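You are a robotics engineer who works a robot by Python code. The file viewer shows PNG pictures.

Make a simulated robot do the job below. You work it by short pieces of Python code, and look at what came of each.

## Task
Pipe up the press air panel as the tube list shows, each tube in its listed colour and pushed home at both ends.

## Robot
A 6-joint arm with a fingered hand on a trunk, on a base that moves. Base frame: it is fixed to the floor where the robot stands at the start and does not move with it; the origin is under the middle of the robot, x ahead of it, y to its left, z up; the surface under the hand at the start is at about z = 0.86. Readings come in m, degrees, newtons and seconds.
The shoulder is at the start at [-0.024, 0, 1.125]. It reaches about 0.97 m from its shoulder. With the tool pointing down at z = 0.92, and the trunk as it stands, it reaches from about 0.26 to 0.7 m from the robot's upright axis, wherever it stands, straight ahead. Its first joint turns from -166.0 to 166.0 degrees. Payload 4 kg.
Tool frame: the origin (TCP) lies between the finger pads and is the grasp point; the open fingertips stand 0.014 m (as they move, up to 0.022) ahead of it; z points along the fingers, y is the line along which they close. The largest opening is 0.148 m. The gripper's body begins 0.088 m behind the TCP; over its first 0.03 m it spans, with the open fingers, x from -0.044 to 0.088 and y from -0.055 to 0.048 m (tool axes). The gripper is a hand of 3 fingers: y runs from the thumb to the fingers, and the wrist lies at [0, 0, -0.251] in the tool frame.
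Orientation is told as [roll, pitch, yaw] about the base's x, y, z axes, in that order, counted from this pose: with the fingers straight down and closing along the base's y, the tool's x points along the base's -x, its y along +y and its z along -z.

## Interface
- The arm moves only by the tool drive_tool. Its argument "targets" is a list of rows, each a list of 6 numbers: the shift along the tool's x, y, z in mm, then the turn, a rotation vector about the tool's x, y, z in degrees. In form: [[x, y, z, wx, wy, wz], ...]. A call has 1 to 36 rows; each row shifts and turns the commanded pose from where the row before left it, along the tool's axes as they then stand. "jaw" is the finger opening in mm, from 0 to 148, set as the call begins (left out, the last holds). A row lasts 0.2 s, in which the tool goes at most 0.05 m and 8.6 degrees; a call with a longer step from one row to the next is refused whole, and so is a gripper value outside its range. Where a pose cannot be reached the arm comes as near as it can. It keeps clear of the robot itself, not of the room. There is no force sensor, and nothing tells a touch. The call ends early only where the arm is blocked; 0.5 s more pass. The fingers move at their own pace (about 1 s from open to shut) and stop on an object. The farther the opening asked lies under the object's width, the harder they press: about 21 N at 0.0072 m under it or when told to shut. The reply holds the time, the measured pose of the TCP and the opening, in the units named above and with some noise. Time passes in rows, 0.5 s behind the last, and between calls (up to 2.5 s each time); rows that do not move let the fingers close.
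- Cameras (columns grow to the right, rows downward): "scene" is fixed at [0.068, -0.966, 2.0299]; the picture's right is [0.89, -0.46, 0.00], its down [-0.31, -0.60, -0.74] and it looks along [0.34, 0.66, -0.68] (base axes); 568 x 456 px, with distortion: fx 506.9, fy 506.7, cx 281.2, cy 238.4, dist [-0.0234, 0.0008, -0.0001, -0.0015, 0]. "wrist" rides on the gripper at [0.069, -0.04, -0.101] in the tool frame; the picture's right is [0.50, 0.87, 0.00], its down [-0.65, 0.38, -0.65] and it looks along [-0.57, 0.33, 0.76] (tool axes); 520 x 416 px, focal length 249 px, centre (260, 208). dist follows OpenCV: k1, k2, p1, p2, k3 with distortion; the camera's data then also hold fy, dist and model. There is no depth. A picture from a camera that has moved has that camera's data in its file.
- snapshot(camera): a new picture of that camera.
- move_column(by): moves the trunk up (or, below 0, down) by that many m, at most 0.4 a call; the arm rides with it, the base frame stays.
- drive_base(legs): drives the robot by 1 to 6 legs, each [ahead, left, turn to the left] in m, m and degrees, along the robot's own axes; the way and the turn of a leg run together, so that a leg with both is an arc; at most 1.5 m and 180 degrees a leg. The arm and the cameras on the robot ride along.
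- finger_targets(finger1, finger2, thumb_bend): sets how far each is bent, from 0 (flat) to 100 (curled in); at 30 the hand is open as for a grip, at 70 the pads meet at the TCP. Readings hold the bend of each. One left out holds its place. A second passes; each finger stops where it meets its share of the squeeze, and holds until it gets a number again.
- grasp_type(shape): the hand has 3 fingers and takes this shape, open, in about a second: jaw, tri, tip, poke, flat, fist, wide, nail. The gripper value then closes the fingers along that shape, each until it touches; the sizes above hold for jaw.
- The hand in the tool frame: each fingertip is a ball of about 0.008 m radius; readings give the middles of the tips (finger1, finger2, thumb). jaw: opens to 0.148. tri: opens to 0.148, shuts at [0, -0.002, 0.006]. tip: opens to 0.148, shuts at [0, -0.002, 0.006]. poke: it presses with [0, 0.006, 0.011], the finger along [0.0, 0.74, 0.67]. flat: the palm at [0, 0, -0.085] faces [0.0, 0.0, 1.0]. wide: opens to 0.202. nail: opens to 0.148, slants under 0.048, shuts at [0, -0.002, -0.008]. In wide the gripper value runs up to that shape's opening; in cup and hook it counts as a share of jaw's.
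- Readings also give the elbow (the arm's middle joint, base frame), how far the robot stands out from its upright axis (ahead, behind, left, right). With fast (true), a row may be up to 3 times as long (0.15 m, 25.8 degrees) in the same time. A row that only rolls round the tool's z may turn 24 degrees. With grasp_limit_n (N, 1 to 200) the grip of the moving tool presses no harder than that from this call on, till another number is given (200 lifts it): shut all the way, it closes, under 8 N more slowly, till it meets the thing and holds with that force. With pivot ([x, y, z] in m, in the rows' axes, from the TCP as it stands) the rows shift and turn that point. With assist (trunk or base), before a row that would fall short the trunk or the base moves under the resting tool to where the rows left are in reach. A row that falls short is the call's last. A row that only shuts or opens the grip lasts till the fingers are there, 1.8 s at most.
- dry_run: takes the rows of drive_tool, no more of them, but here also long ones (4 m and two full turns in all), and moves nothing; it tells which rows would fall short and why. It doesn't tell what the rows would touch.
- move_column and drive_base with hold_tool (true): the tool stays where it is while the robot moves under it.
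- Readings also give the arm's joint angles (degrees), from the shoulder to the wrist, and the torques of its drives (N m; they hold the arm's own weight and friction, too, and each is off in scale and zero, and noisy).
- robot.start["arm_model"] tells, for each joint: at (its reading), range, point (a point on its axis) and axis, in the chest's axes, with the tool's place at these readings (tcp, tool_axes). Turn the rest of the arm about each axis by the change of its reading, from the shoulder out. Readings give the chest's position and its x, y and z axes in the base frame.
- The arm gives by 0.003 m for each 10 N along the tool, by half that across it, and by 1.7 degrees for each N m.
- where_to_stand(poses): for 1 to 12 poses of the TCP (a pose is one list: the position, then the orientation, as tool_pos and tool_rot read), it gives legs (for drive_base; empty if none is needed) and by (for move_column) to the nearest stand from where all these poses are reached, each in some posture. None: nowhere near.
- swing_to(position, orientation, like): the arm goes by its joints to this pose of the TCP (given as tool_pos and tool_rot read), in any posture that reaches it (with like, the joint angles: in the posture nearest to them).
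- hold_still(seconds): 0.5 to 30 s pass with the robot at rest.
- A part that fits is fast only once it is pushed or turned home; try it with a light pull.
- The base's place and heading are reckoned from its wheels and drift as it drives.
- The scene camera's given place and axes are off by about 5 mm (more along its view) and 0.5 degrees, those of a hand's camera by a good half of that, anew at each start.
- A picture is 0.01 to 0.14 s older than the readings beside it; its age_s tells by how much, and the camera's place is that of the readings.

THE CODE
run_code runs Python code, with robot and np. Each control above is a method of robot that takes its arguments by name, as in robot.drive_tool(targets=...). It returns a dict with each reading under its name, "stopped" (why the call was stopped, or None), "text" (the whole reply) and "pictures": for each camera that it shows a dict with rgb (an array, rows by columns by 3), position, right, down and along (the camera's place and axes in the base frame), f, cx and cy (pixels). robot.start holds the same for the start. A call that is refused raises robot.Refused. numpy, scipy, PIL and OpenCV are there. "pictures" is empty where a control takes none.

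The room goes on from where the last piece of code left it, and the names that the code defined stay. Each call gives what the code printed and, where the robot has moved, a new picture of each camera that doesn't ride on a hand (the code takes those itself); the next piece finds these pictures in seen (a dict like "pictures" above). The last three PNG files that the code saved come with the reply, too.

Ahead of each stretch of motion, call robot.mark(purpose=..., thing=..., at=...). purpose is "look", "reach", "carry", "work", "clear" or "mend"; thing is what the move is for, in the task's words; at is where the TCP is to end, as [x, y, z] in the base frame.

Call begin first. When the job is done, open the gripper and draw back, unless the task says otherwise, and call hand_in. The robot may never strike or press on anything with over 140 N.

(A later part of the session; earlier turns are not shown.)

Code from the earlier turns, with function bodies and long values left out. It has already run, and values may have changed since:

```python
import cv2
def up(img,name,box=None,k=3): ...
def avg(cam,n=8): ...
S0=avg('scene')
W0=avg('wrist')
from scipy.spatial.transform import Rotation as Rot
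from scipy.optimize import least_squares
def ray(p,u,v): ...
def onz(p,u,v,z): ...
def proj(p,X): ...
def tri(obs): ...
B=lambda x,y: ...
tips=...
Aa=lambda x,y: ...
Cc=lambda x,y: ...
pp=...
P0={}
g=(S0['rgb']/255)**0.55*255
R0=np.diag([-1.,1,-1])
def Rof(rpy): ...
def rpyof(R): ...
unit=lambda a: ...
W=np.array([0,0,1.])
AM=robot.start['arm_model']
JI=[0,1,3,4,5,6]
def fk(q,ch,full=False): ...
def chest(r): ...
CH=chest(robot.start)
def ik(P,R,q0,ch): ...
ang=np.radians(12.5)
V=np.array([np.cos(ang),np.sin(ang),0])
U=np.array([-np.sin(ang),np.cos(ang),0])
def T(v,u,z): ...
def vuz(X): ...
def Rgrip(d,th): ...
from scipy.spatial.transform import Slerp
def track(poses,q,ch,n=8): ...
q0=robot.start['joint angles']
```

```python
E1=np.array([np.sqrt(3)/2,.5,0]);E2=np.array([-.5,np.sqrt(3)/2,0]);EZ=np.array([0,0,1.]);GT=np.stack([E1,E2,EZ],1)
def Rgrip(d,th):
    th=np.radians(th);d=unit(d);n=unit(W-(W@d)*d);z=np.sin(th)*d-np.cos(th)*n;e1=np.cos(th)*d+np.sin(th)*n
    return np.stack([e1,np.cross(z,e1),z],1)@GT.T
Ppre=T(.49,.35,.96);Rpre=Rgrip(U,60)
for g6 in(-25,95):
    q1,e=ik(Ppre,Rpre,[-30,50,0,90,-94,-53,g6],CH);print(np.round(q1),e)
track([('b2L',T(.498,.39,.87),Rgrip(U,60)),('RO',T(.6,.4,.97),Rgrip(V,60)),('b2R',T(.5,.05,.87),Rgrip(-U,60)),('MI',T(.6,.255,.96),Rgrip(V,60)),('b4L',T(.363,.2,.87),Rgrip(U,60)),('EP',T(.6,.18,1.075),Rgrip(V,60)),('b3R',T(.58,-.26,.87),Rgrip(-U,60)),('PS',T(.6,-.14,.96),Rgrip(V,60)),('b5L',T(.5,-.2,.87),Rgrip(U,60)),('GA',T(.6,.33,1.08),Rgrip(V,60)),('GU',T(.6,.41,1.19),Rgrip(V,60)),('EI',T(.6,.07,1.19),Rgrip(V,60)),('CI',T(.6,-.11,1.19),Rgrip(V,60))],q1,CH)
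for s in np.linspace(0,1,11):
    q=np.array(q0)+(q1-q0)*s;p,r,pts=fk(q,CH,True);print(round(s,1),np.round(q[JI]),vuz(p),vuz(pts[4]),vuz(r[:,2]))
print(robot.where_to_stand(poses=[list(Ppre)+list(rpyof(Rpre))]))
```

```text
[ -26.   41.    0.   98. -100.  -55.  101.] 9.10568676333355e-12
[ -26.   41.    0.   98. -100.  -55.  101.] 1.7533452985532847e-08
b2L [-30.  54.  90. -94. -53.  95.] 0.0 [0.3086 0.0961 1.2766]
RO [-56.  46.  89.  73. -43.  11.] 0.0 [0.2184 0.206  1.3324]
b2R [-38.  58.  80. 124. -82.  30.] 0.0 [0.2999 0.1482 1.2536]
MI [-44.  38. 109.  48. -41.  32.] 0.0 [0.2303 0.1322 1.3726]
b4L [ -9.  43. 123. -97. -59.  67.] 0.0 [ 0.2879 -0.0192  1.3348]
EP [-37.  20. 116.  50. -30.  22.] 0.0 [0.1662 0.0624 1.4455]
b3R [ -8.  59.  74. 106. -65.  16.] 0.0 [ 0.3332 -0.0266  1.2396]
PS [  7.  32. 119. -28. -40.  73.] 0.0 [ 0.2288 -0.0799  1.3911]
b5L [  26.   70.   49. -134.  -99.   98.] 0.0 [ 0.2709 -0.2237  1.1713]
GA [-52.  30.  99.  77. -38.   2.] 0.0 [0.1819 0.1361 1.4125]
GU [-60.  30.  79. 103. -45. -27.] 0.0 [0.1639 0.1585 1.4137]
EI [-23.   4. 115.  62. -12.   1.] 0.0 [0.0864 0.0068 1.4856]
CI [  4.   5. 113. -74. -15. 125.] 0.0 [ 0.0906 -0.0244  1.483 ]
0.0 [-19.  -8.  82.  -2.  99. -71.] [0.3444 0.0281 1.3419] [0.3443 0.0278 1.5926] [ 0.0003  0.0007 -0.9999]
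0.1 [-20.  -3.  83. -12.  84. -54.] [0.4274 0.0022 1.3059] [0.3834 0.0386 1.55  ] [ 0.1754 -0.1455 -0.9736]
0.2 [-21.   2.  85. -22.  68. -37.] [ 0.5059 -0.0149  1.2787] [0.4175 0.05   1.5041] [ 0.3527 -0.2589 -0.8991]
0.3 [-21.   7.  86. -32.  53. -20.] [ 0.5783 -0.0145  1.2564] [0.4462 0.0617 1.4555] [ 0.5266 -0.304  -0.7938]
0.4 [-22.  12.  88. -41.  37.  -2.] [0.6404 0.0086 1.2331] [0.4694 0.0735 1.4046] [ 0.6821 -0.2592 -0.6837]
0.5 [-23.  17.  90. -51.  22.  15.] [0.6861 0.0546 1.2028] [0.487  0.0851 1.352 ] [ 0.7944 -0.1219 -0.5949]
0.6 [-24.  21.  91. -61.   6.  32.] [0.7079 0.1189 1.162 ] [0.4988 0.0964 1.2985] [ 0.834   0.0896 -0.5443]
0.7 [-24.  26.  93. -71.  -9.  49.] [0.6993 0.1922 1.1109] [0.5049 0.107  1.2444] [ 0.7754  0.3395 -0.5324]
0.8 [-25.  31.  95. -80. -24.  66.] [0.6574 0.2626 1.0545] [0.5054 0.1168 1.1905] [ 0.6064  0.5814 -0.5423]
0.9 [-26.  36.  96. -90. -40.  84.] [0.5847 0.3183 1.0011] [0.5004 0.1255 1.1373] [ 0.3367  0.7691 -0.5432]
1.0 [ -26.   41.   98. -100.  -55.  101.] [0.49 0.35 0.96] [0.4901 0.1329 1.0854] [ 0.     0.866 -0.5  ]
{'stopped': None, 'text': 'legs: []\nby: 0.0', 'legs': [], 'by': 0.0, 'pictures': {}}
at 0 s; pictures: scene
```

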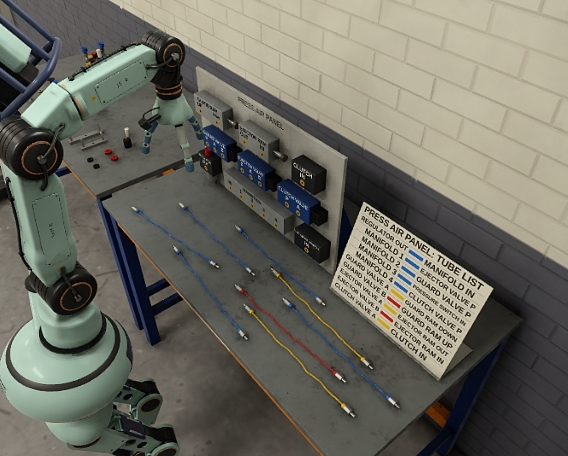

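```python
qa=np.array([-36,2,0,134,-25,15,25.])
for A_,B_ in((np.array(q0),qa),(qa,q1)):
  for s in np.linspace(0,1,9):
    q=A_+(B_-A_)*s;p,r,pts=fk(q,CH,True);print(round(s,2),np.round(q[JI]),vuz(p),vuz(pts[4]),vuz(r[:,2]),'cam',vuz(r@np.array([-.57,.33,.76])))
def rows_from(poses,P,R):
    out=[]
    for P2,R2 in poses:
        out.append([float(x) for x in np.r_[R.T@(P2-P)*1000,np.degrees(Rot.from_matrix(R.T@R2).as_rotvec())]]);P,R=P2,R2
    return out
def ease(n):
    t=np.linspace(0,1,n+1)[1:];return .5*t+.5*(3*t*t-2*t**3)
CP=np.array(robot.start['tool_pos']);CR=Rof(robot.start['tool_rot'])
pl=[fk(np.array(q0)+(qa-q0)*s,CH) for s in ease(20)];pl=[(p,Rot.from_matrix(r).as_matrix()) for p,r in pl]
rw=rows_from(pl,CP,CR);print(np.max([np.linalg.norm(x[:3]) for x in rw]),np.max([np.linalg.norm(x[3:]) for x in rw]))
print(robot.dry_run(targets=rw)['text'])
```

```text
0.0 [-19.  -8.  82.  -2.  99. -71.] [0.3444 0.0281 1.3419] [0.3443 0.0278 1.5926] [ 0.0003  0.0007 -0.9999] cam [ 0.6283  0.1988 -0.7596]
0.12 [-21.  -7.  88.  -5.  89. -59.] [0.3738 0.0347 1.296 ] [0.3598 0.0438 1.5461] [ 0.0558 -0.0364 -0.9977] cam [ 0.6939  0.0634 -0.7251]
0.25 [-23.  -5.  95.  -8.  78. -47.] [0.3971 0.0438 1.2502] [0.3684 0.0603 1.4987] [ 0.1144 -0.0659 -0.9912] cam [ 0.7411 -0.0574 -0.6773]
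0.38 [-26.  -4. 101. -11.  68. -35.] [0.4139 0.0558 1.2053] [0.37   0.0764 1.4513] [ 0.175  -0.0826 -0.981 ] cam [ 0.7731 -0.158  -0.6234]
0.5 [-28.  -3. 108. -14.  57. -23.] [0.4238 0.071  1.1618] [0.3649 0.0916 1.4046] [ 0.2351 -0.0824 -0.9684] cam [ 0.7925 -0.2362 -0.5722]
0.62 [-30.  -2. 114. -17.  47. -11.] [0.4263 0.0895 1.1202] [0.3533 0.1049 1.3595] [ 0.2913 -0.062  -0.9545] cam [ 0.8016 -0.292  -0.5325]
0.75 [-32.  -0. 121. -19.  36.   1.] [0.4207 0.111  1.0809] [0.3357 0.1159 1.3167] [ 0.339  -0.0199 -0.9405] cam [ 0.8015 -0.3265 -0.5121]
0.88 [-34.   1. 127. -22.  26.  13.] [0.4064 0.1349 1.0447] [0.3128 0.124  1.2771] [ 0.3733  0.0433 -0.9266] cam [ 0.7926 -0.3407 -0.5167]
1.0 [-36.   2. 134. -25.  15.  25.] [0.3829 0.1602 1.0124] [0.2852 0.1287 1.2411] [ 0.3895  0.1255 -0.9124] cam [ 0.7731 -0.3351 -0.5489]
0.0 [-36.   2. 134. -25.  15.  25.] [0.3829 0.1602 1.0124] [0.2852 0.1287 1.2411] [ 0.3895  0.1255 -0.9124] cam [ 0.7731 -0.3351 -0.5489]
0.12 [-35.   7. 129. -34.   6.  34.] [0.4381 0.1851 1.018 ] [0.3146 0.1342 1.2301] [ 0.4929  0.2029 -0.846 ] cam [ 0.8332 -0.2904 -0.4824]
0.25 [-34.  12. 125. -44.  -3.  44.] [0.4823 0.215  1.0223] [0.3433 0.1384 1.2164] [ 0.5544  0.3056 -0.7741] cam [ 0.8779 -0.2184 -0.4392]
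0.38 [-32.  17. 120. -53. -11.  53.] [0.5139 0.2476 1.0237] [0.3713 0.1411 1.2002] [ 0.5692  0.4245 -0.704 ] cam [ 0.9052 -0.1217 -0.4209]
0.5 [-31.  22. 116. -62. -20.  63.] [0.5324 0.2799 1.0206] [0.3981 0.1424 1.1815] [ 0.5359  0.5485 -0.6417] cam [ 0.9102 -0.0041 -0.4276]
0.62 [-30.  26. 111. -72. -29.  72.] [0.538  0.3091 1.0125] [0.4237 0.1422 1.1606] [ 0.4561  0.6657 -0.5906] cam [ 0.8859  0.1279 -0.4585]
0.75 [-29.  31. 107. -81. -38.  82.] [0.5315 0.3321 0.9992] [0.4476 0.1405 1.1374] [ 0.3347  0.7641 -0.5514] cam [ 0.8246  0.2644 -0.5114]
0.88 [-28.  36. 102. -91. -47.  91.] [0.5147 0.3464 0.9813] [0.4698 0.1374 1.1123] [ 0.1793  0.8335 -0.5225] cam [ 0.7203  0.3918 -0.5822]
1.0 [ -26.   41.   98. -100.  -55.  101.] [0.49 0.35 0.96] [0.4901 0.1329 1.0854] [ 0.     0.866 -0.5  ] cam [ 0.5708  0.4939 -0.6646]
23.500470999647145 4.12829447245629
every row is in reach
fingertips at the last pose, as now bent (base frame): [[0.335, 0.319, 1.023], [0.412, 0.2, 1.025], [0.279, 0.198, 0.974]]
at 0 s; pictures: scene
```

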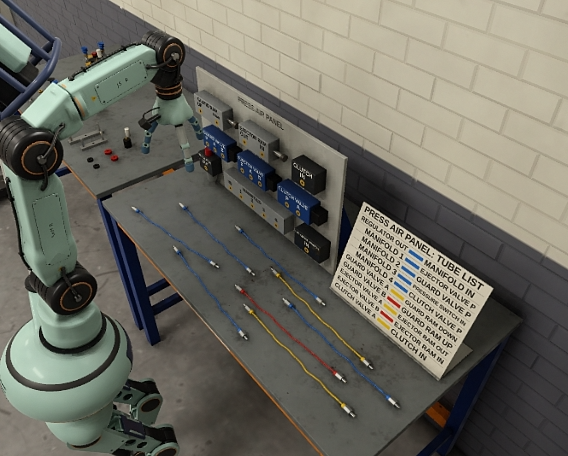

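```python
VIEWS={}
LAST=robot.start
def meas(r=None):
    r=r or LAST;return np.array(r['tool_pos']),Rof(r['tool_rot'])
def rep(r):
    global LAST;LAST=r
    P,R=meas(r)
    print('t',r['time'],'stop',r['stopped'],'tcp',vuz(P),'err mm',np.round(vuz(P-CP)*1000,1),'deg',np.round(vuz(np.degrees(Rot.from_matrix(R@CR.T).as_rotvec())),2),'q',np.array(r['joint angles'])[JI],'tq',np.array(r['joint torques'])[JI],'bend',r['bend'],'op',r['opening'])
def drive(poses,**kw):
    global CP,CR
    rw=rows_from(poses,CP,CR)
    r=robot.drive_tool(targets=rw,**kw);CP,CR=np.array(poses[-1][0]),np.array(poses[-1][1]);rep(r)
    if r['stopped']: print(r['text'])
    return r
def shot(name,n=4):
    p=avg('wrist',n);p['r']={k:v for k,v in LAST.items() if k!='pictures'};VIEWS[name]=p;return p
def showw(p,name='w.png',k=2.5,box=None):
    img=p['rgb'][::-1,::-1]
    up(img,name,box,k)
VIEWS['W0']=W0;W0['r']={k:v for k,v in robot.start.items() if k!='pictures'}
robot.mark(purpose='reach',thing='blue tube for REGULATOR OUT - MANIFOLD IN',at=[float(x) for x in T(.498,.39,.87)])
pl=[fk(np.array(q0)+(qa-q0)*s,CH) for s in ease(14)];pl=[(p,Rot.from_matrix(r).as_matrix()) for p,r in pl]
r=drive(pl,jaw=40);print(r['text'])
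p=shot('W1');showw(p)
S1=avg('scene',4);up(S1['rgb'],'s.png',(0,0,400,400),3.2)
```

```text
t 3.2 stop None tcp [0.3839 0.157  1.0118] err mm [ 1.  -3.2 -0.6] deg [-0.09  0.12  0.  ] q [-35.4   2.  134.  -23.8  15.1  23.4] tq [ -0.23 -11.08  -5.59   0.05  -0.35   0.13] bend [59.0, 60.0, 59.0] op 0.0402
time: 3.2
tool_pos: [0.3408, 0.2364, 1.0118]
tool_rot: [24.0, -1.0, -57.5]
opening: 0.0402
shape: jaw
bend: [59.0, 60.0, 59.0]
fingertips: [[0.0238, 0.0134, 0.0057], [-0.0243, 0.0142, 0.006], [0.0008, -0.0284, 0.0063]]
joint angles: [-35.4, 2.0, 0.0, 134.0, -23.8, 15.1, 23.4]
joint torques: [-0.23, -11.08, -1.1, -5.59, 0.05, -0.35, 0.13]
elbow: [0.066, 0.0331, 1.4928]
joints allow a turn about the tool's z of: [150.0, -200.0]
trunk travel left (down, up): [-0.275, 0.042]
robot x, y, heading: [0.001, 0.002, -0.1]
stands out: [0.389, 0.278, 0.349, 0.26]
chest position: [-0.0545, 0.0002, 1.1298]
chest axes: [[0.9912, 0.0, -0.1322], [0.0, 1.0, 0.0], [0.1322, 0.0, 0.9912]]
at 3 s; pictures: scene, w.png, s.png
```

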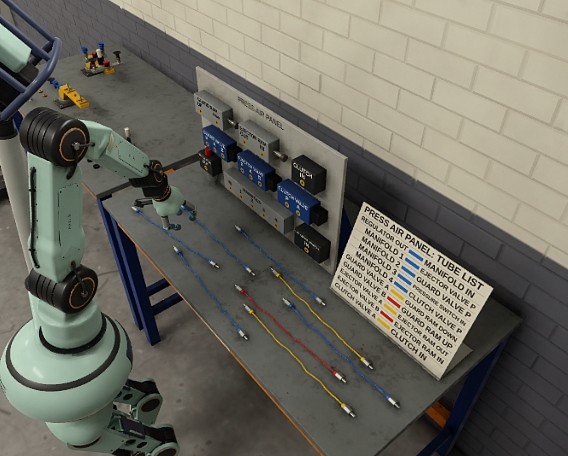

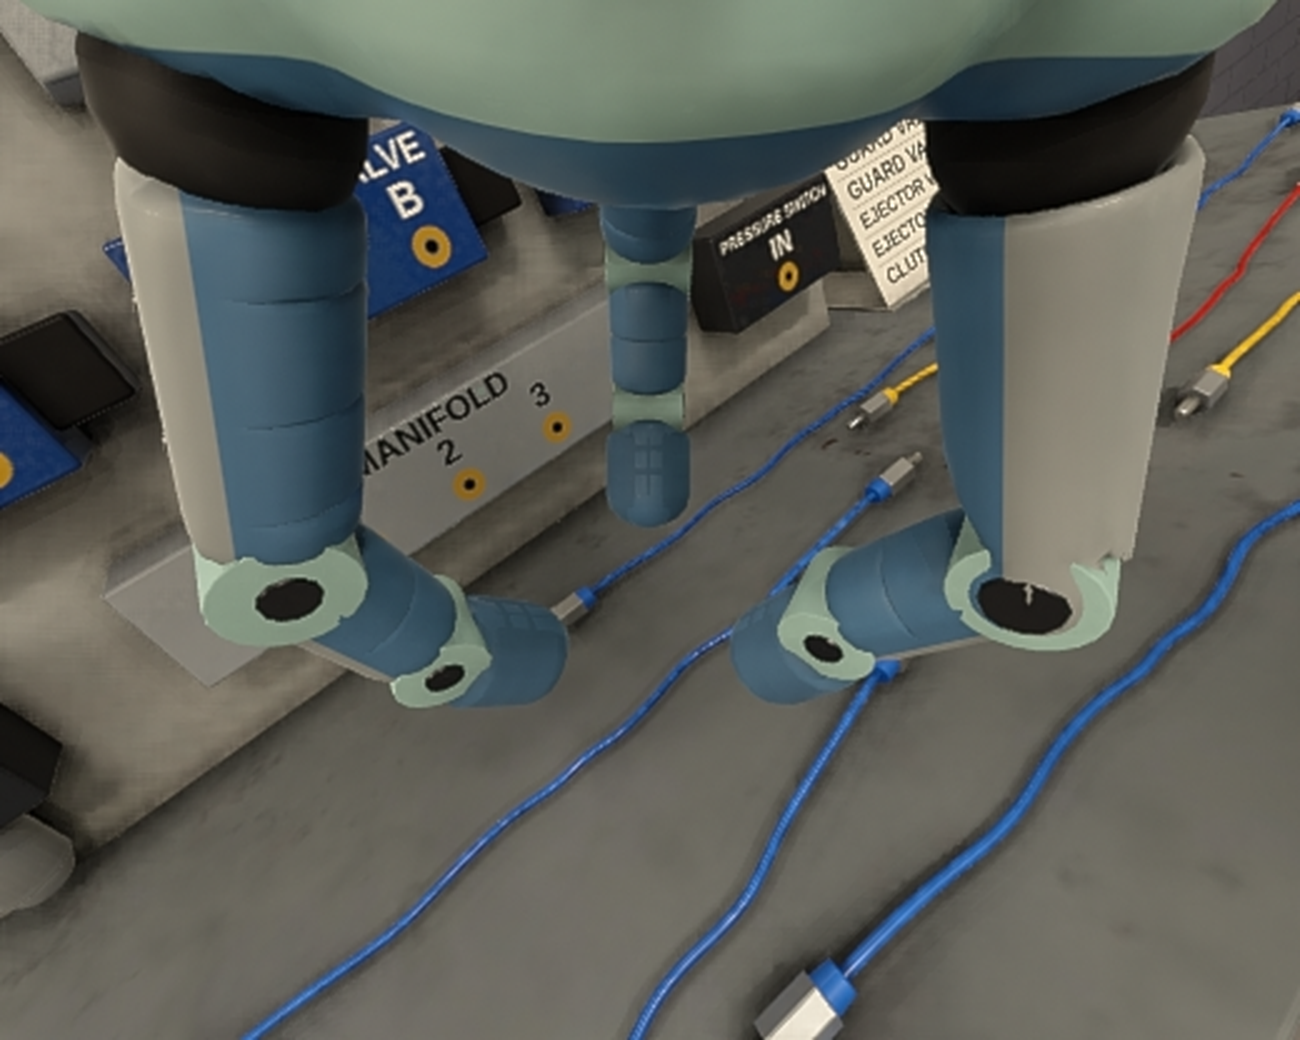

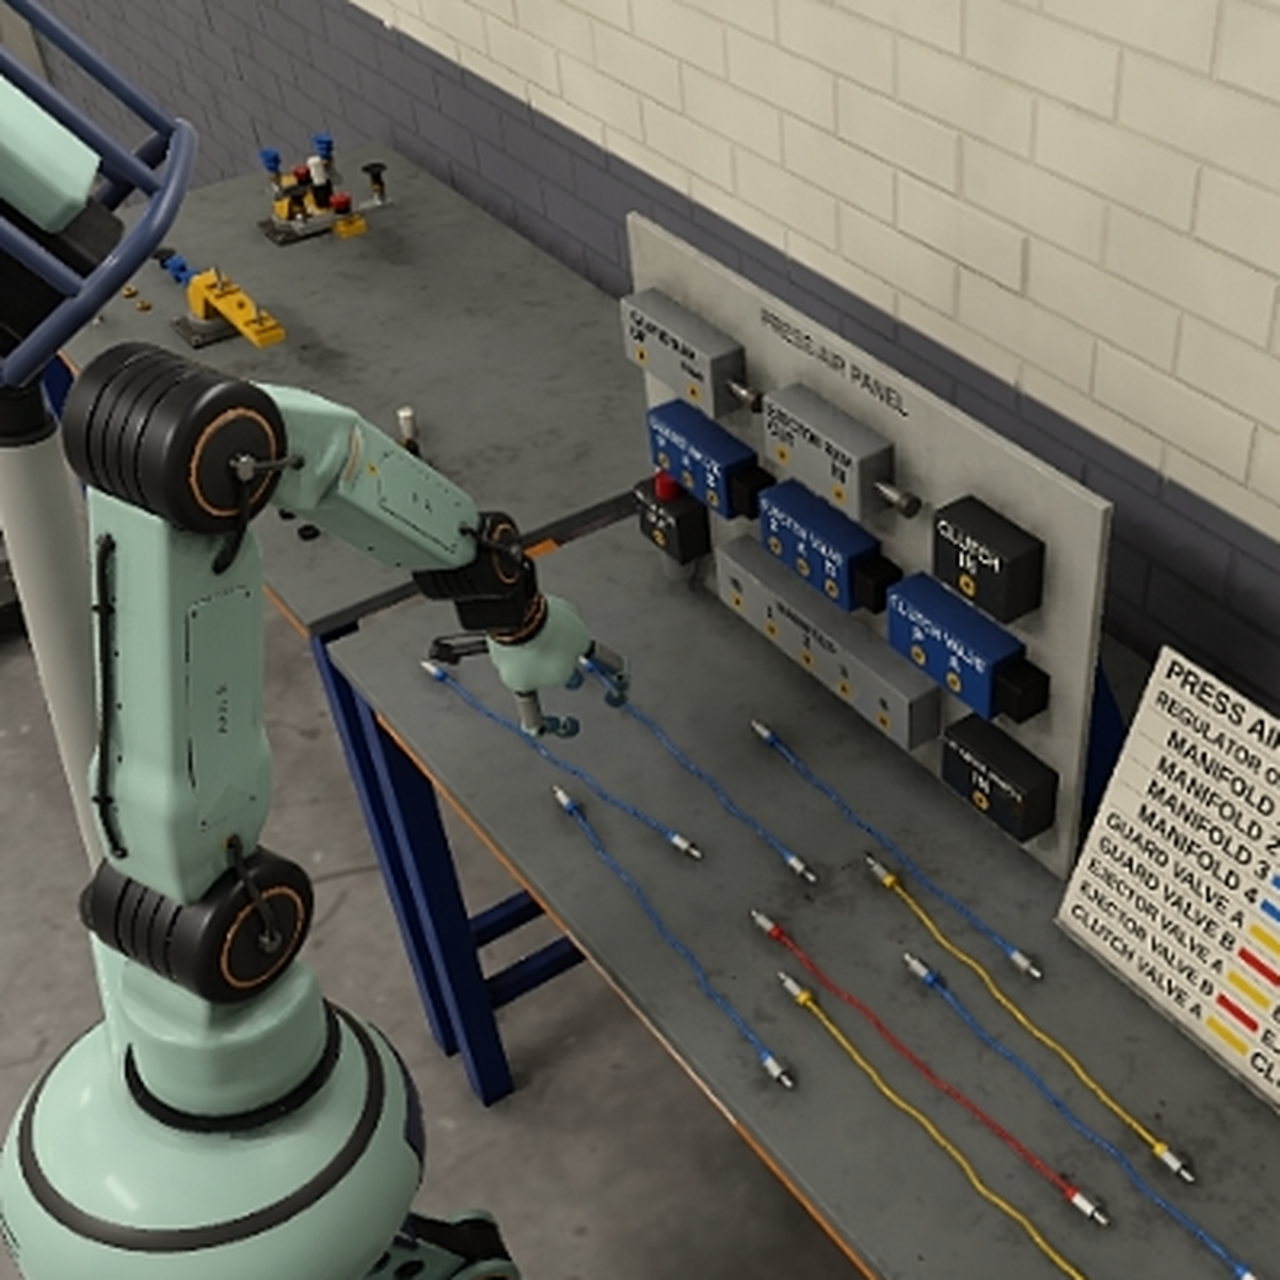

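```python
def camtool(p):
    P,R=meas(p['r']);return dict(position=R.T@(p['position']-P),right=R.T@p['right'],down=R.T@p['down'],along=R.T@p['along'],f=p['f'],cx=p['cx'],cy=p['cy'])
ct=camtool(VIEWS['W1']);print(ct, camtool(W0))
def unrot(x,y,k=2.5,box=(0,0)): return (519-(x/k-.5+box[0]),415-(y/k-.5+box[1]))
def onplane(p,uv,n,c):
    d=ray(p,*uv);return p['position']+d*(c-n@p['position'])/(n@d)
for n,xy,w in(('PIP',(288,600),.0095),('DIP',(444,678),.009),('tip',(520,645),0),('base',(235,170),0)):
    X=onplane(ct,unrot(*xy),E2,-w);print(n,X@GT)
c0=camtool(W0)
for n,xy,w in(('PIP',(166,687),.0095),('DIP',(217,862),.009),('tip',(230,880),0)):
    X=onplane(c0,unrot(*xy,k=2.8),E2,-w);print(n,X@GT)
for t in LAST['fingertips']: 
    uv=proj(ct,np.array(t))[0];print((519-uv[0]+.5)*2.5,(415-uv[1]+.5)*2.5, (np.array(t)-ct['position'])@ct['along'])
showw(VIEWS['W1'],'a.png',8,(280,350,380,416));showw(VIEWS['W1'],'b.png',7,(330,120,520,220))
print(robot.snapshot(camera='wrist')['pictures']['wrist']['position'],VIEWS['W1']['position'])
```

```text
{'position': array([ 0.069, -0.04 , -0.101]), 'right': array([0.4988, 0.8667, 0.0007]), 'down': array([-0.6555,  0.3777, -0.654 ]), 'along': array([-0.5671,  0.3257,  0.7566]), 'f': 248.9, 'cx': 260.0, 'cy': 208.0} {'position': array([ 0.0669, -0.0398, -0.1023]), 'right': array([0.501 , 0.8654, 0.0009]), 'down': array([-0.6545,  0.3795, -0.6538]), 'along': array([-0.5661,  0.3271,  0.7567]), 'f': 248.9, 'cx': 260.0, 'cy': 208.0}
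PIP [ 0.057  -0.0095 -0.0359]
DIP [ 0.0455 -0.009  -0.0024]
tip [ 0.0304 -0.      0.0135]
base [ 0.0417 -0.     -0.0797]
PIP [ 0.0669 -0.0095 -0.0445]
DIP [ 0.0786 -0.009  -0.012 ]
tip [ 0.0861 -0.      0.0079]
529.097323779764 619.3876142756255 0.12372578668765434
646.7262094553563 471.00163743043737 0.1514904438940381
769.1185698733257 625.0505121883349 0.12360700013301623
[0.2376 0.254  1.0866] [0.2376 0.254  1.0866]
at 3 s; pictures: a.png, b.png
```

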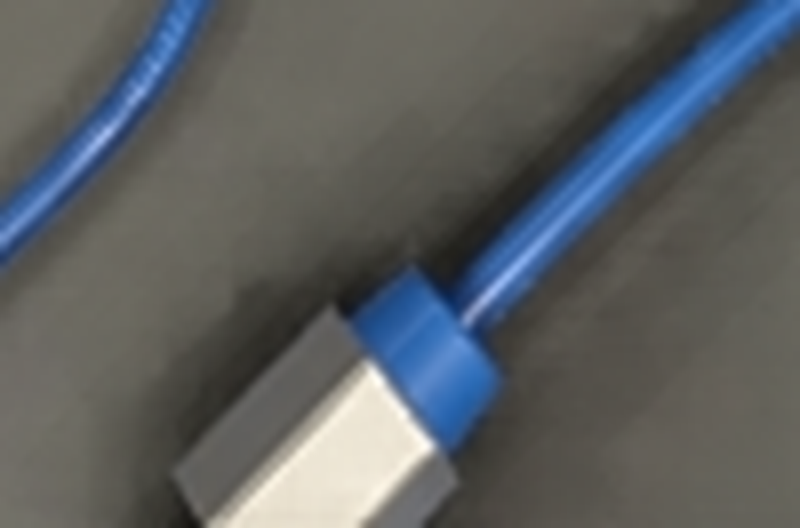

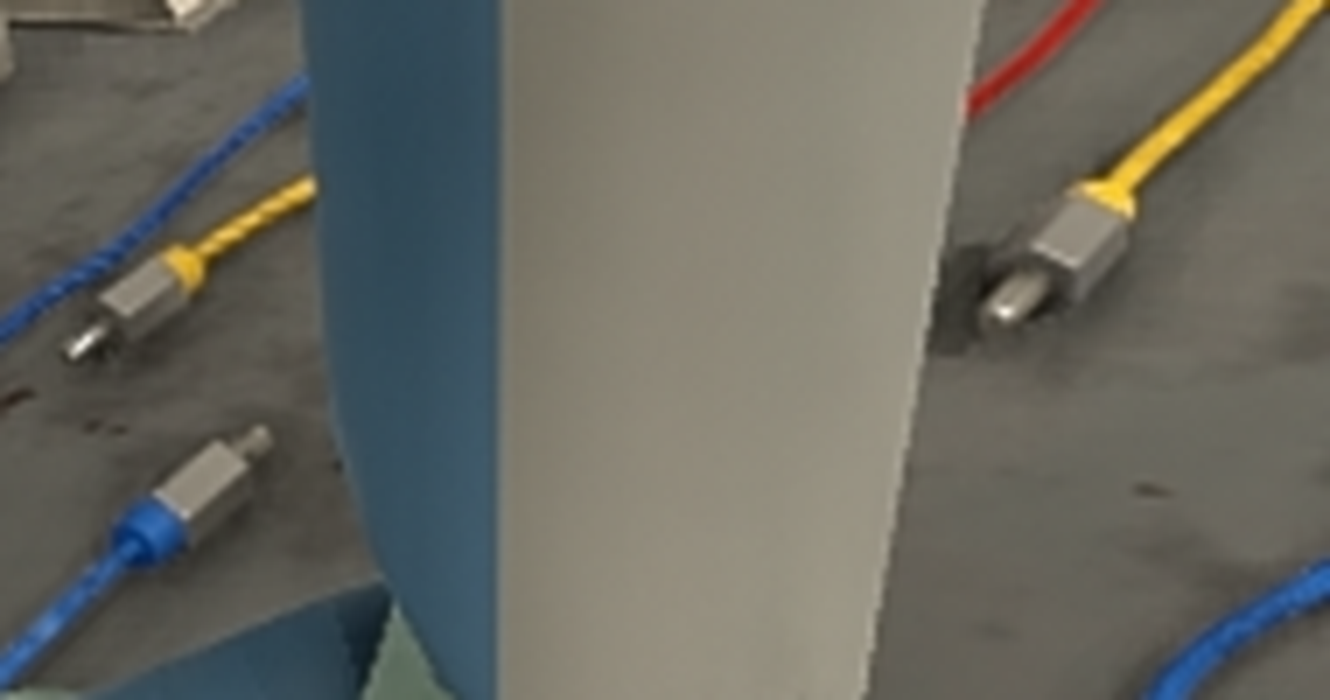

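```python
print(vuz(onz(W0,942/2.5-.5,390/2.5-.5,.868)),vuz(onz(W0,908/2.5-.5,381/2.5-.5,.868)))
TH=50
Ppre=T(.495,.365,.95);Rpre=Rgrip(U,TH)
q1,e=ik(Ppre,Rpre,[-26,41,0,98,-100,-55,101],CH);print(q1,e)
qn=np.array(LAST['joint angles'])
mx=max(vuz(fk(qn+(q1-qn)*s,CH)[0])[0] for s in np.linspace(0,1,21));print('max v',mx)
assert mx<.55
r=robot.swing_to(position=[float(x) for x in Ppre],orientation=[float(x) for x in rpyof(Rpre)],like=[float(x) for x in q1]);CP,CR=Ppre,Rpre;rep(r);print(r['text'])
p=shot('W2');showw(p)
```

```text
[0.4833 0.3872 0.868 ] [0.4849 0.3479 0.868 ]
[ -30.4893   40.0347    0.       94.3591 -110.3164  -46.8918  113.1295] 1.8289896847989586e-13
max v 0.5399588226134933
t 5.5 stop None tcp [0.4955 0.3641 0.9485] err mm [ 0.5 -0.9 -1.5] deg [ 0.16  0.03 -0.1 ] q [ -30.5   39.9   94.8 -109.6  -46.7  112.4] tq [ -1.44 -21.96  -5.43   0.7   -0.39   0.11] bend [59.0, 60.0, 59.0] op 0.0402
time: 5.5
tool_pos: [0.405, 0.4627, 0.9485]
tool_rot: [30.9, 41.7, -35.6]
opening: 0.0402
shape: jaw
bend: [59.0, 60.0, 59.0]
fingertips: [[0.0238, 0.0134, 0.0057], [-0.0243, 0.0142, 0.006], [0.0008, -0.0284, 0.0063]]
joint angles: [-30.5, 39.9, 0.0, 94.8, -109.6, -46.7, 112.4]
joint torques: [-1.44, -21.96, -0.78, -5.43, 0.7, -0.39, 0.11]
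elbow: [0.2423, 0.1377, 1.3547]
trunk travel left (down, up): [-0.275, 0.042]
robot x, y, heading: [0.001, 0.002, -0.1]
stands out: [0.504, 0.278, 0.497, 0.26]
chest position: [-0.0544, 0.0001, 1.1298]
chest axes: [[0.9912, 0.0, -0.1322], [0.0, 1.0, 0.0001], [0.1322, -0.0001, 0.9912]]
at 5 s; pictures: scene, w.png
```

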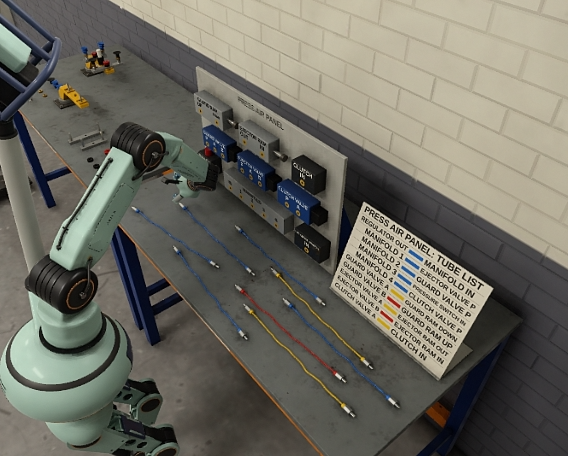

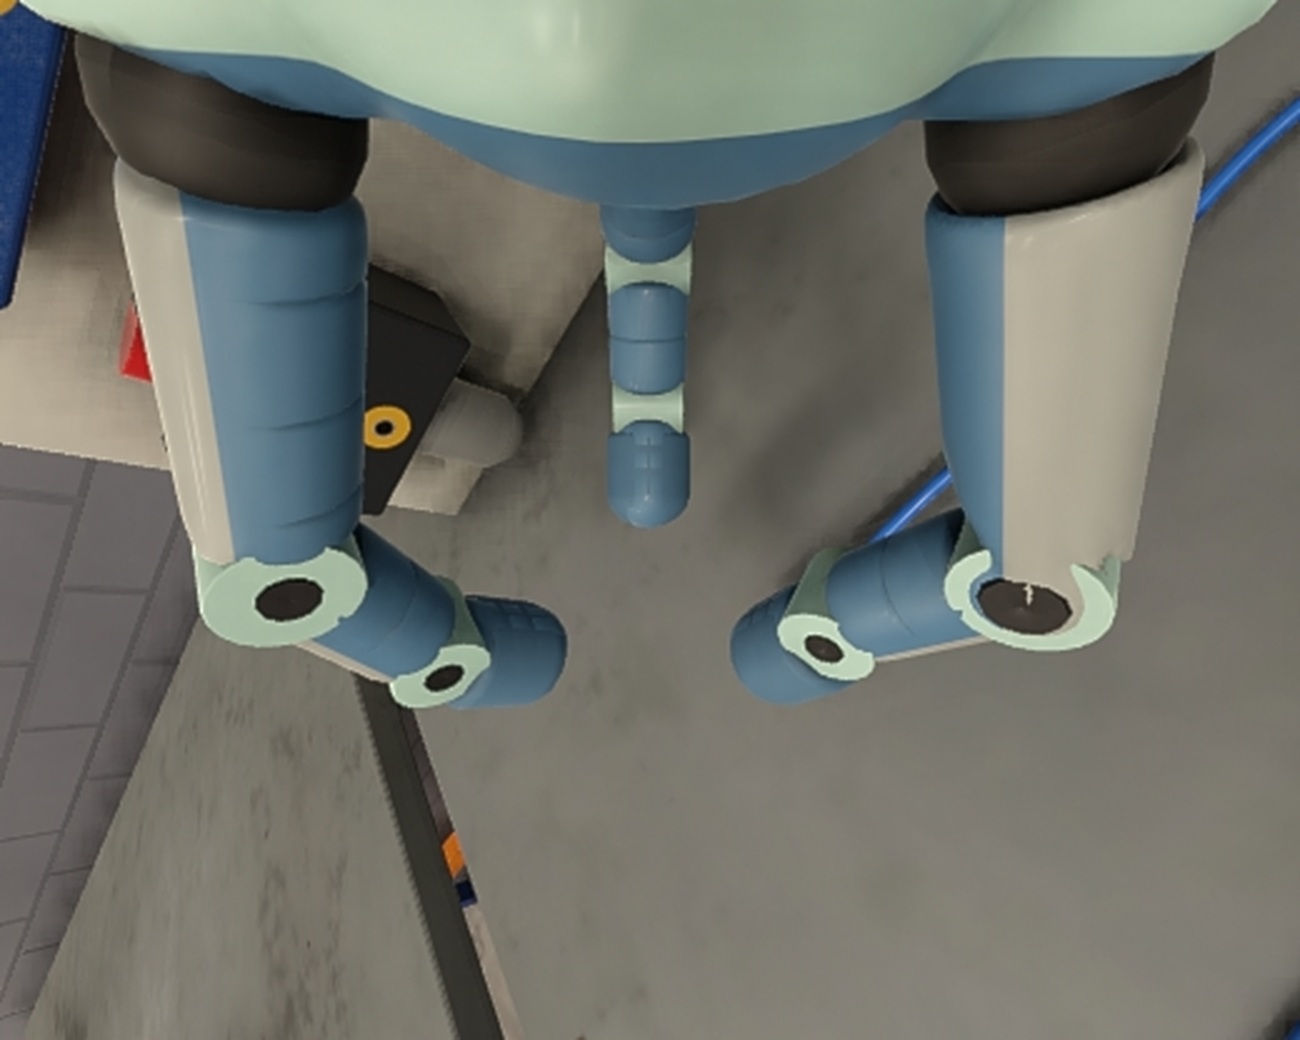

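```python
from scipy import ndimage as ndi
from scipy.optimize import minimize
def yel(img):
    img=np.asarray(img,float);return (0.5*(img[...,0]+img[...,1])-img[...,2])/(img.sum(2)/3+40)
def ringfit(p,X,uv0=None,ro=.009,ri=.0035,search=5):
    # image position of the centre of a port ring
    c=proj(p,X)[0];J=np.stack([(proj(p,X+.001*a)[0]-c)/.001 for a in(U,W)],1)
    if uv0 is None: uv0=c
    Y=p.setdefault('_y',yel(p['rgb']));Ji=np.linalg.inv(J);sc=np.linalg.svd(J)[1]
    rad=int(sc[0]*ro*1.25+2)
    def score(uv):
        x0,y0=int(round(uv[0])),int(round(uv[1]))
        if x0-rad<0 or y0-rad<0 or x0+rad>=Y.shape[1] or y0+rad>=Y.shape[0]: return 0.
        yy,xx=np.mgrid[y0-rad:y0+rad+1,x0-rad:x0+rad+1];d=np.stack([xx-uv[0],yy-uv[1]],-1)@Ji.T;r=np.linalg.norm(d,axis=-1);b=.45/sc.mean()
        m=1/(1+np.exp(np.clip((r-ro)/b,-30,30)))/(1+np.exp(np.clip((ri-r)/b,-30,30)));w=1/(1+np.exp(np.clip((r-ro*1.2-1/sc.mean())/b,-30,30)))
        y=Y[y0-rad:y0+rad+1,x0-rad:x0+rad+1];m=m-(m*w).sum()/w.sum();y=y-(y*w).sum()/w.sum()
        return -(w*m*y).sum()/np.sqrt((w*m*m).sum()*(w*y*y).sum()+1e-12)
    g=[(score(np.array(uv0)+[a,b]),a,b) for a in range(-search,search+1) for b in range(-search,search+1)];_,a,b=min(g)
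    x=np.array(uv0,float)+[a,b];s=minimize(score,x,method='Nelder-Mead',options=dict(initial_simplex=[x,x+[.5,0],x+[0,.5]],xatol=.02,fatol=1e-5))
    return s.x,-s.fun
VIEWS['S']=S0
OBS={}
P0['GU']=T(.635,.408,1.185)
for n,(a,c) in pp.items():
    for vn,uv in(('S',Aa(*a)),('W0',Cc(*c))):
        x,s=ringfit(VIEWS[vn],P0[n],uv,search=1);OBS[vn,n]=x
        if s<.8 or np.linalg.norm(x-uv)>.7:print(vn,n,x-uv,s)
OBS['S','GU']=ringfit(S0,P0['GU'],Aa(167,335),search=1)[0]
for vn,n,xy in(('W1','EB',(431,247)),('W1','M2',(469,484)),('W1','M3',(557,427)),('W1','PS',(788,276)),('W2','RO',(384,428))):
    for ro in(.007,.008,.009,.010,.011):
        x,s=ringfit(VIEWS[vn],P0[n],unrot(*xy),search=1,ro=ro);print(vn,n,ro,x-unrot(*xy),round(s,3),proj(VIEWS[vn],P0[n])[0]-x)
    OBS[vn,n]=ringfit(VIEWS[vn],P0[n],unrot(*xy),search=1)[0]
showw(VIEWS['W2'],'a.png',14,(130,150,180,195));showw(VIEWS['W1'],'b.png',14,(150,75,200,120))
```

```text
W0 GD [-0.4609 -0.1941] 0.7523824977655287
S EO [0.4704 0.2859] 0.7338962777033586
W0 EO [-0.0327 -0.3972] 0.7953403489392136
S EI [0.0809 0.0228] 0.7487521972533778
S CI [ 0.8696 -0.7256] 0.7296542222744662
W0 CI [ 0.2772 -0.7348] 0.70842881175751
S GP [ 0.5093 -0.    ] 0.693327357664621
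W0 GP [-0.3032  0.02  ] 0.7249264351095778
W0 GA [-0.1169 -0.0904] 0.7242264047126504
W0 GB [-0.3129  0.0741] 0.719609050027541
W0 EP [-0.0951 -0.092 ] 0.7635785033753275
W0 EA [-0.1066 -0.0721] 0.7681260722013928
W0 EB [-0.085  -0.1805] 0.7719008725891634
W0 CP [-0.2518 -0.2418] 0.7752139676381661
S CA [0.2776 0.0218] 0.7953240049432355
W0 CA [-0.2578 -0.1757] 0.776397226226788
S RO [-0.8642  0.018 ] 0.748858131073325
W0 RO [-0.7164  1.0357] 0.7357493749842715
S MI [0.6419 0.0685] 0.6989317426342282
W0 MI [-0.1938  0.2032] 0.6775298979817486
S M1 [-0.0851  0.0107] 0.7806348568137047
W0 M1 [-0.466   0.0538] 0.6604754245986704
S M2 [-0.0582 -0.0418] 0.7763325537734803
W0 M2 [-0.1761  0.0772] 0.6963125695418453
S M3 [0.3814 0.0279] 0.7771355541219892
W0 M3 [0.0606 0.1279] 0.6995096775014559
S M4 [ 0.2856 -0.3084] 0.7664507278750369
W0 M4 [-0.2876  0.0202] 0.6816161010143852
S PS [ 0.8381 -1.1335] 0.7348408822709022
W0 PS [-0.4675  1.2409] 0.7335445655607671
W1 EB 0.007 [-0.3195  0.1802] 0.736 [ 0.5169 17.3339]
W1 EB 0.008 [-0.2787  0.183 ] 0.867 [ 0.4762 17.3311]
W1 EB 0.009 [-0.265   0.1701] 0.919 [ 0.4625 17.3441]
W1 EB 0.01 [-0.2424  0.1677] 0.898 [ 0.4398 17.3464]
W1 EB 0.011 [-0.2426  0.1647] 0.802 [ 0.44   17.3494]
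W1 M2 0.007 [-0.0355 -0.1085] 0.753 [-1.3001 15.3257]
W1 M2 0.008 [-0.0845 -0.1247] 0.914 [-1.251  15.3419]
W1 M2 0.009 [-0.086  -0.1202] 0.949 [-1.2496 15.3374]
W1 M2 0.01 [-0.0867 -0.1188] 0.903 [-1.2489 15.336 ]
W1 M2 0.011 [-0.092  -0.1302] 0.813 [-1.2436 15.3475]
W1 M3 0.007 [ 0.1103 -0.0454] 0.77 [-1.4041 14.0153]
W1 M3 0.008 [ 0.0325 -0.0465] 0.9 [-1.3263 14.0164]
W1 M3 0.009 [ 0.0131 -0.0463] 0.929 [-1.307  14.0162]
W1 M3 0.01 [-0.0097 -0.0506] 0.892 [-1.2842 14.0205]
W1 M3 0.011 [-0.0313 -0.0364] 0.815 [-1.2625 14.0063]
W1 PS 0.007 [ 0.5114 -0.0177] 0.568 [-2.4264  9.4533]
W1 PS 0.008 [0.8811 0.18  ] 0.643 [-2.7961  9.2557]
W1 PS 0.009 [0.8162 0.2169] 0.693 [-2.7312  9.2187]
W1 PS 0.01 [0.2951 0.248 ] 0.748 [-2.2101  9.1877]
W1 PS 0.011 [-0.0548  0.2064] 0.813 [-1.8601  9.2292]
W2 RO 0.007 [-1.0694  0.1958] 0.81 [16.0039 30.7707]
W2 RO 0.008 [-1.0209  0.3015] 0.819 [15.9554 30.665 ]
W2 RO 0.009 [-0.9449  0.1636] 0.713 [15.8794 30.8029]
W2 RO 0.01 [-1.1173  0.0003] 0.574 [16.0518 30.9662]
W2 RO 0.011 [-1.3019 -0.1208] 0.465 [16.2364 31.0874]
at 5 s; pictures: a.png, b.png
```

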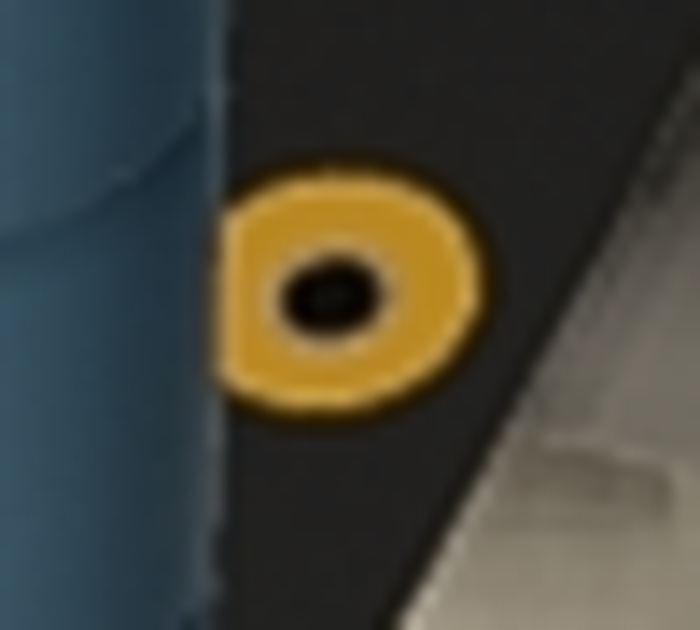

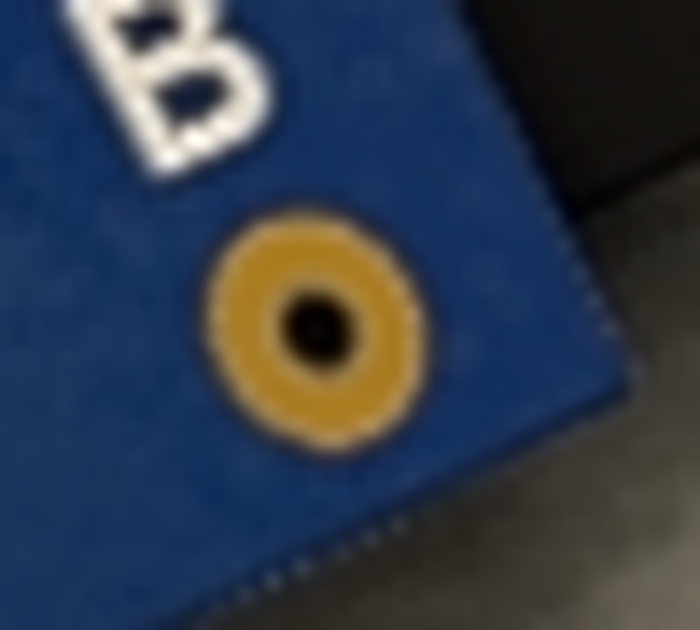

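```python
def yel(img):
    img=np.asarray(img,float);return np.clip(0.5*(img[...,0]+img[...,1])-img[...,2]-8,0,None)
for v in VIEWS.values(): v.pop('_y',None)
for (vn,n),x in list(OBS.items()):
    x2,s=ringfit(VIEWS[vn],P0[n],x,search=1,ro=.009 if (vn,n)!=('W2','RO') else .008);OBS[vn,n]=x2
    if s<.85: print(vn,n,x2-x,s)
OBS['W2','RO']=np.array(unrot(331,296,14,(130,150)))
# collars (centre), picked by eye
Wc=lambda x,y:np.array([x/2.5-.5,y/2.5-.5])
COL={'b2R':{'W0':Wc(543,262),'W1':unrot(878,489),'S':B(471,293)},'b3L':{'W0':Wc(672,393),'W1':unrot(586,598),'S':B(452,182)},
'y1L':{'W0':Wc(440,294),'W1':unrot(891,396),'S':B(562,315)},'y2L':{'W0':Wc(369,76),'W1':unrot(1220,372),'S':B(483,425)},
'b4L':{'W0':Wc(812,183),'W1':unrot(832,985),'S':B(266,247)},'b1R':{'W0':Wc(672,212),'S':B(361,274)},'b2L':{'W0':Wc(911,382),'S':B(286,116)},'r1L':{'W0':Wc(473,152),'S':B(457,364)},'b5L':{'W0':Wc(298,197),'S':B(601,404)}}
CAM0=np.array([.069,-.04,-.101]);CAMR=np.stack([ct['right'],ct['down'],ct['along']],1);CAMR=Rot.from_matrix(CAMR).as_matrix()
def camR(p): return Rot.from_matrix(np.stack([p['right'],p['down'],p['along']],1)).as_matrix()
def adj(p,d,e=None):
    R=camR(p);P=p['position']+R@d[:3];R=R@Rot.from_rotvec(d[3:]).as_matrix()
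    if e is not None: P=P+e[:3];R=Rot.from_rotvec(e[3:]).as_matrix()@R
    q={k:v for k,v in p.items()};q.update(position=P,right=R[:,0],down=R[:,1],along=R[:,2]);return q
PN=list(P0);ROW={n:(2 if P0[n][2]>1.14 else 1 if P0[n][2]>1.02 else 0) for n in PN}
def BA(verbose=True,extra=None):
    global HE,SE,PORT,ZC,PANG,VE,CPT
    wn=[v for v in VIEWS if v!='S' and (any(k[0]==v for k in OBS) or any(v in c for c in COL.values()))];cn=list(COL)
    def unpack(x):
        he,se=x[:6],x[6:12];i=12;ve={v:x[i+6*k:i+6*k+6] for k,v in enumerate(wn)};i+=6*len(wn)
        po={n:x[i+3*k:i+3*k+3] for k,n in enumerate(PN)};i+=3*len(PN)
        co={n:np.r_[x[i+2*k:i+2*k+2],x[-6]] for k,n in enumerate(cn)}
        return he,se,ve,po,co,x[-6],x[-5],x[-4],x[-3:]
    def res(x,show=False):
        he,se,ve,po,co,zc,a,c,zr=unpack(x);cams={v:adj(VIEWS[v],he,ve[v]) for v in wn};cams['S']=adj(S0,se);o=[]
        for (v,n),uv in OBS.items():
            e=proj(cams[v],po[n])[0]-uv;o+=list(e/.2)
            if show and np.abs(e).max()>.35:print(v,n,e)
        for n,c_ in COL.items():
            for v,uv in c_.items():
                e=proj(cams[v],co[n])[0]-uv;o+=list(e/.7)
                if show and np.abs(e).max()>1:print(v,n,e)
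        o+=list(he[:3]/.003)+list(he[3:]/.005)+list(se[:3]/.007)+list(se[3:]/.009)
        for v in wn:o+=list(ve[v][:3]/.0008)+list(ve[v][3:]/.002)
        nv=np.array([np.cos(a),np.sin(a),0])
        for n in PN:o+=[(po[n]@nv-c)/.0005,(po[n][2]-zr[ROW[n]])/(.0002 if n not in('RO','PS','CI') else .005)]
        o.append((zc-.868)/.004)
        if extra: o+=extra(he,po,zc)
        return np.array(o)
    x0=np.r_[np.zeros(12+6*len(wn)),np.concatenate([P0[n] for n in PN]),np.concatenate([onz(S0,*COL[n]['S'],.868)[:2] for n in cn]),.868,ang,.62,.96,1.07,1.18]
    s=least_squares(res,x0,loss='soft_l1',x_scale=.001);HE,SE,VE,PORT,CPT,ZC,PANG,c,zr=unpack(s.x)
    if verbose:
        res(s.x,True);cov=np.linalg.inv(s.jac.T@s.jac);sd=np.sqrt(np.diag(cov))
        print('cost',s.cost,'HE',HE,sd[:6],'\nSE',SE,'zc',ZC,sd[-6],'ang',np.degrees(PANG),np.degrees(sd[-5]),'c',c,sd[-4],zr,sd[-3:])
        for v in wn:print(v,VE[v])
BA()
for n in PN:print(n,vuz(PORT[n]))
for n in CPT:print(n,vuz(CPT[n]))
```

```text
S GP [-0.9336 -1.    ] 0.5474913390925384
W0 GP [ 0.1028 -0.2543] 0.7672396199435914
S GA [0.024 0.593] 0.5548298015579995
W0 GA [ 0.1494 -0.2611] 0.7838880600077431
S GB [0.0507 0.5403] 0.5997935458776154
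W0 GB [ 0.1269 -0.2534] 0.8030286738465099
S EP [ 0.0061 -0.0577] 0.5809649295554787
W0 EP [ 0.0476 -0.0391] 0.8244436666214666
S EA [-0.126   0.0472] 0.5044694026243597
W0 EA [ 0.0189 -0.0901] 0.8366763392407726
S EB [-0.1751  0.1514] 0.5900301604383655
S CP [0.0623 0.0053] 0.6157688796613474
S CA [0.0467 0.1219] 0.6406642181140335
W0 RO [ 0.528  -0.8892] 0.841678850070173
W2 RO [0.4621 0.0495] 0.8190457619189073
S GP [0.4073 1.0036]
S GA [-0.0982 -0.6913]
S GB [-0.243  -0.6168]
W0 y1L [-0.1604 -1.004 ]
W0 b4L [-1.1601  0.6159]
cost 22.78720894727322 HE [ 0.0008  0.004   0.     -0.007   0.002   0.0001] [0.0021 0.002  0.0017 0.0035 0.003  0.0029] 
SE [ 0.0013  0.0014 -0.0036 -0.0038  0.0008 -0.0005] zc 0.8713098400083819 0.0023389401052377767 ang 12.155385576464207 0.23410205304336718 c 0.6372114437317159 0.0017760049972582485 [0.9428 1.0624 1.1826] [0.0022 0.0019 0.0017]
W0 [-0.0001  0.0001 -0.      0.     -0.0004 -0.0001]
W1 [ 0.      0.0002  0.0002  0.0002 -0.0005  0.0008]
W2 [ 0.0001 -0.0003 -0.0002 -0.0004  0.0002 -0.0004]
GD [0.6392 0.318  1.1826]
EO [0.6381 0.1633 1.1826]
EI [0.6376 0.0735 1.1826]
CI [ 0.6367 -0.1102  1.1817]
GP [0.6397 0.3967 1.0624]
GA [0.6393 0.3477 1.0624]
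GB [0.6391 0.2998 1.0624]
EP [0.6384 0.1865 1.0624]
EA [0.638  0.1384 1.0624]
EB [0.6377 0.0906 1.0624]
CP [ 0.637  -0.0451  1.0624]
CA [ 0.6366 -0.0969  1.0624]
RO [0.6398 0.4279 0.9433]
MI [0.6388 0.2686 0.9428]
M1 [0.6384 0.2034 0.9428]
M2 [0.638  0.1386 0.9428]
M3 [0.6377 0.0738 0.9427]
M4 [0.6371 0.0089 0.9428]
PS [ 0.6365 -0.1407  0.9422]
GU [0.6397 0.4177 1.1826]
b2R [ 0.4872 -0.0266  0.8713]
b3L [0.5758 0.1267 0.8713]
y1L [ 0.5418 -0.1134  0.8713]
y2L [ 0.3904 -0.1783  0.8713]
b4L [0.3578 0.1724 0.8713]
b1R [0.4126 0.0702 0.8713]
b2L [0.4922 0.3558 0.8713]
r1L [ 0.4179 -0.0976  0.8713]
b5L [ 0.4954 -0.2332  0.8713]
at 5 s; pictures: none, as the robot has not moved
```

```python
ang=PANG;V=np.array([np.cos(ang),np.sin(ang),0]);U=np.array([-np.sin(ang),np.cos(ang),0])
def camat(P,R):
    Rc=R@CAMR;return adj(dict(position=P+R@CAM0,right=Rc[:,0],down=Rc[:,1],along=Rc[:,2],f=248.9,cx=260.,cy=208.),HE)
def rotpx(uv,k=2.5): uv=np.asarray(uv);return (np.array([519,415])-uv+.5)*k
def path(wps,n=None,vmax=.035,wmax=6.5,tail=0):
    # smooth path from the commanded pose through waypoints (corners rounded)
    Ps=[CP]+[np.array(w[0]) for w in wps];Rs=Rot.from_matrix([CR]+[w[1] for w in wps])
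    L=[max(np.linalg.norm(Ps[i+1]-Ps[i])/vmax,np.degrees((Rs[i].inv()*Rs[i+1]).magnitude())/wmax,wps[i][2] if len(wps[i])>2 else .5) for i in range(len(wps))]
    t=np.r_[0,np.cumsum(L)];n=n or int(np.ceil(t[-1]*1.2));sl=Slerp(t,Rs);out=[]
    for s in ease(n):
        x=s*t[-1];h=min(.8,x,t[-1]-x);xs=np.clip(x+np.linspace(-h,h,5),0,t[-1])
        out.append((np.array([np.interp(xs,t,[p[k] for p in Ps]).mean() for k in range(3)]),sl(xs).mean().as_matrix()))
    return out+[out[-1]]*tail
PIN=-.0098*E1+.006*EZ
d=unit(U-.035*V);Rg=Rgrip(d,TH);G=CPT['b2L']+.008*d
Pn=G-Rg@PIN+.032*W-.022*d
for k in(-.008,0,.022,.036): print(rotpx(proj(camat(Pn,Rg),G+k*d)[0]))
r=drive(path([(Pn,Rg)],vmax=.02,tail=1))
p=shot('W3');showw(p);showw(p,'a.png',10,(200,200,320,310))
```

```text
[734.477  615.7542]
[716.4892 636.2375]
[670.0998 689.0627]
[642.7208 720.2402]
t 6.4 stop None tcp [0.4898 0.3446 0.9136] err mm [-0.6 -1.8 -1.1] deg [-0.02  0.08 -0.23] q [ -27.9   43.5   94.7 -109.5  -48.3  107.3] tq [ -1.4  -22.54  -4.9    0.5   -0.46   0.17] bend [59.0, 60.0, 59.0] op 0.0402
at 6 s; pictures: scene, w.png, a.png
```

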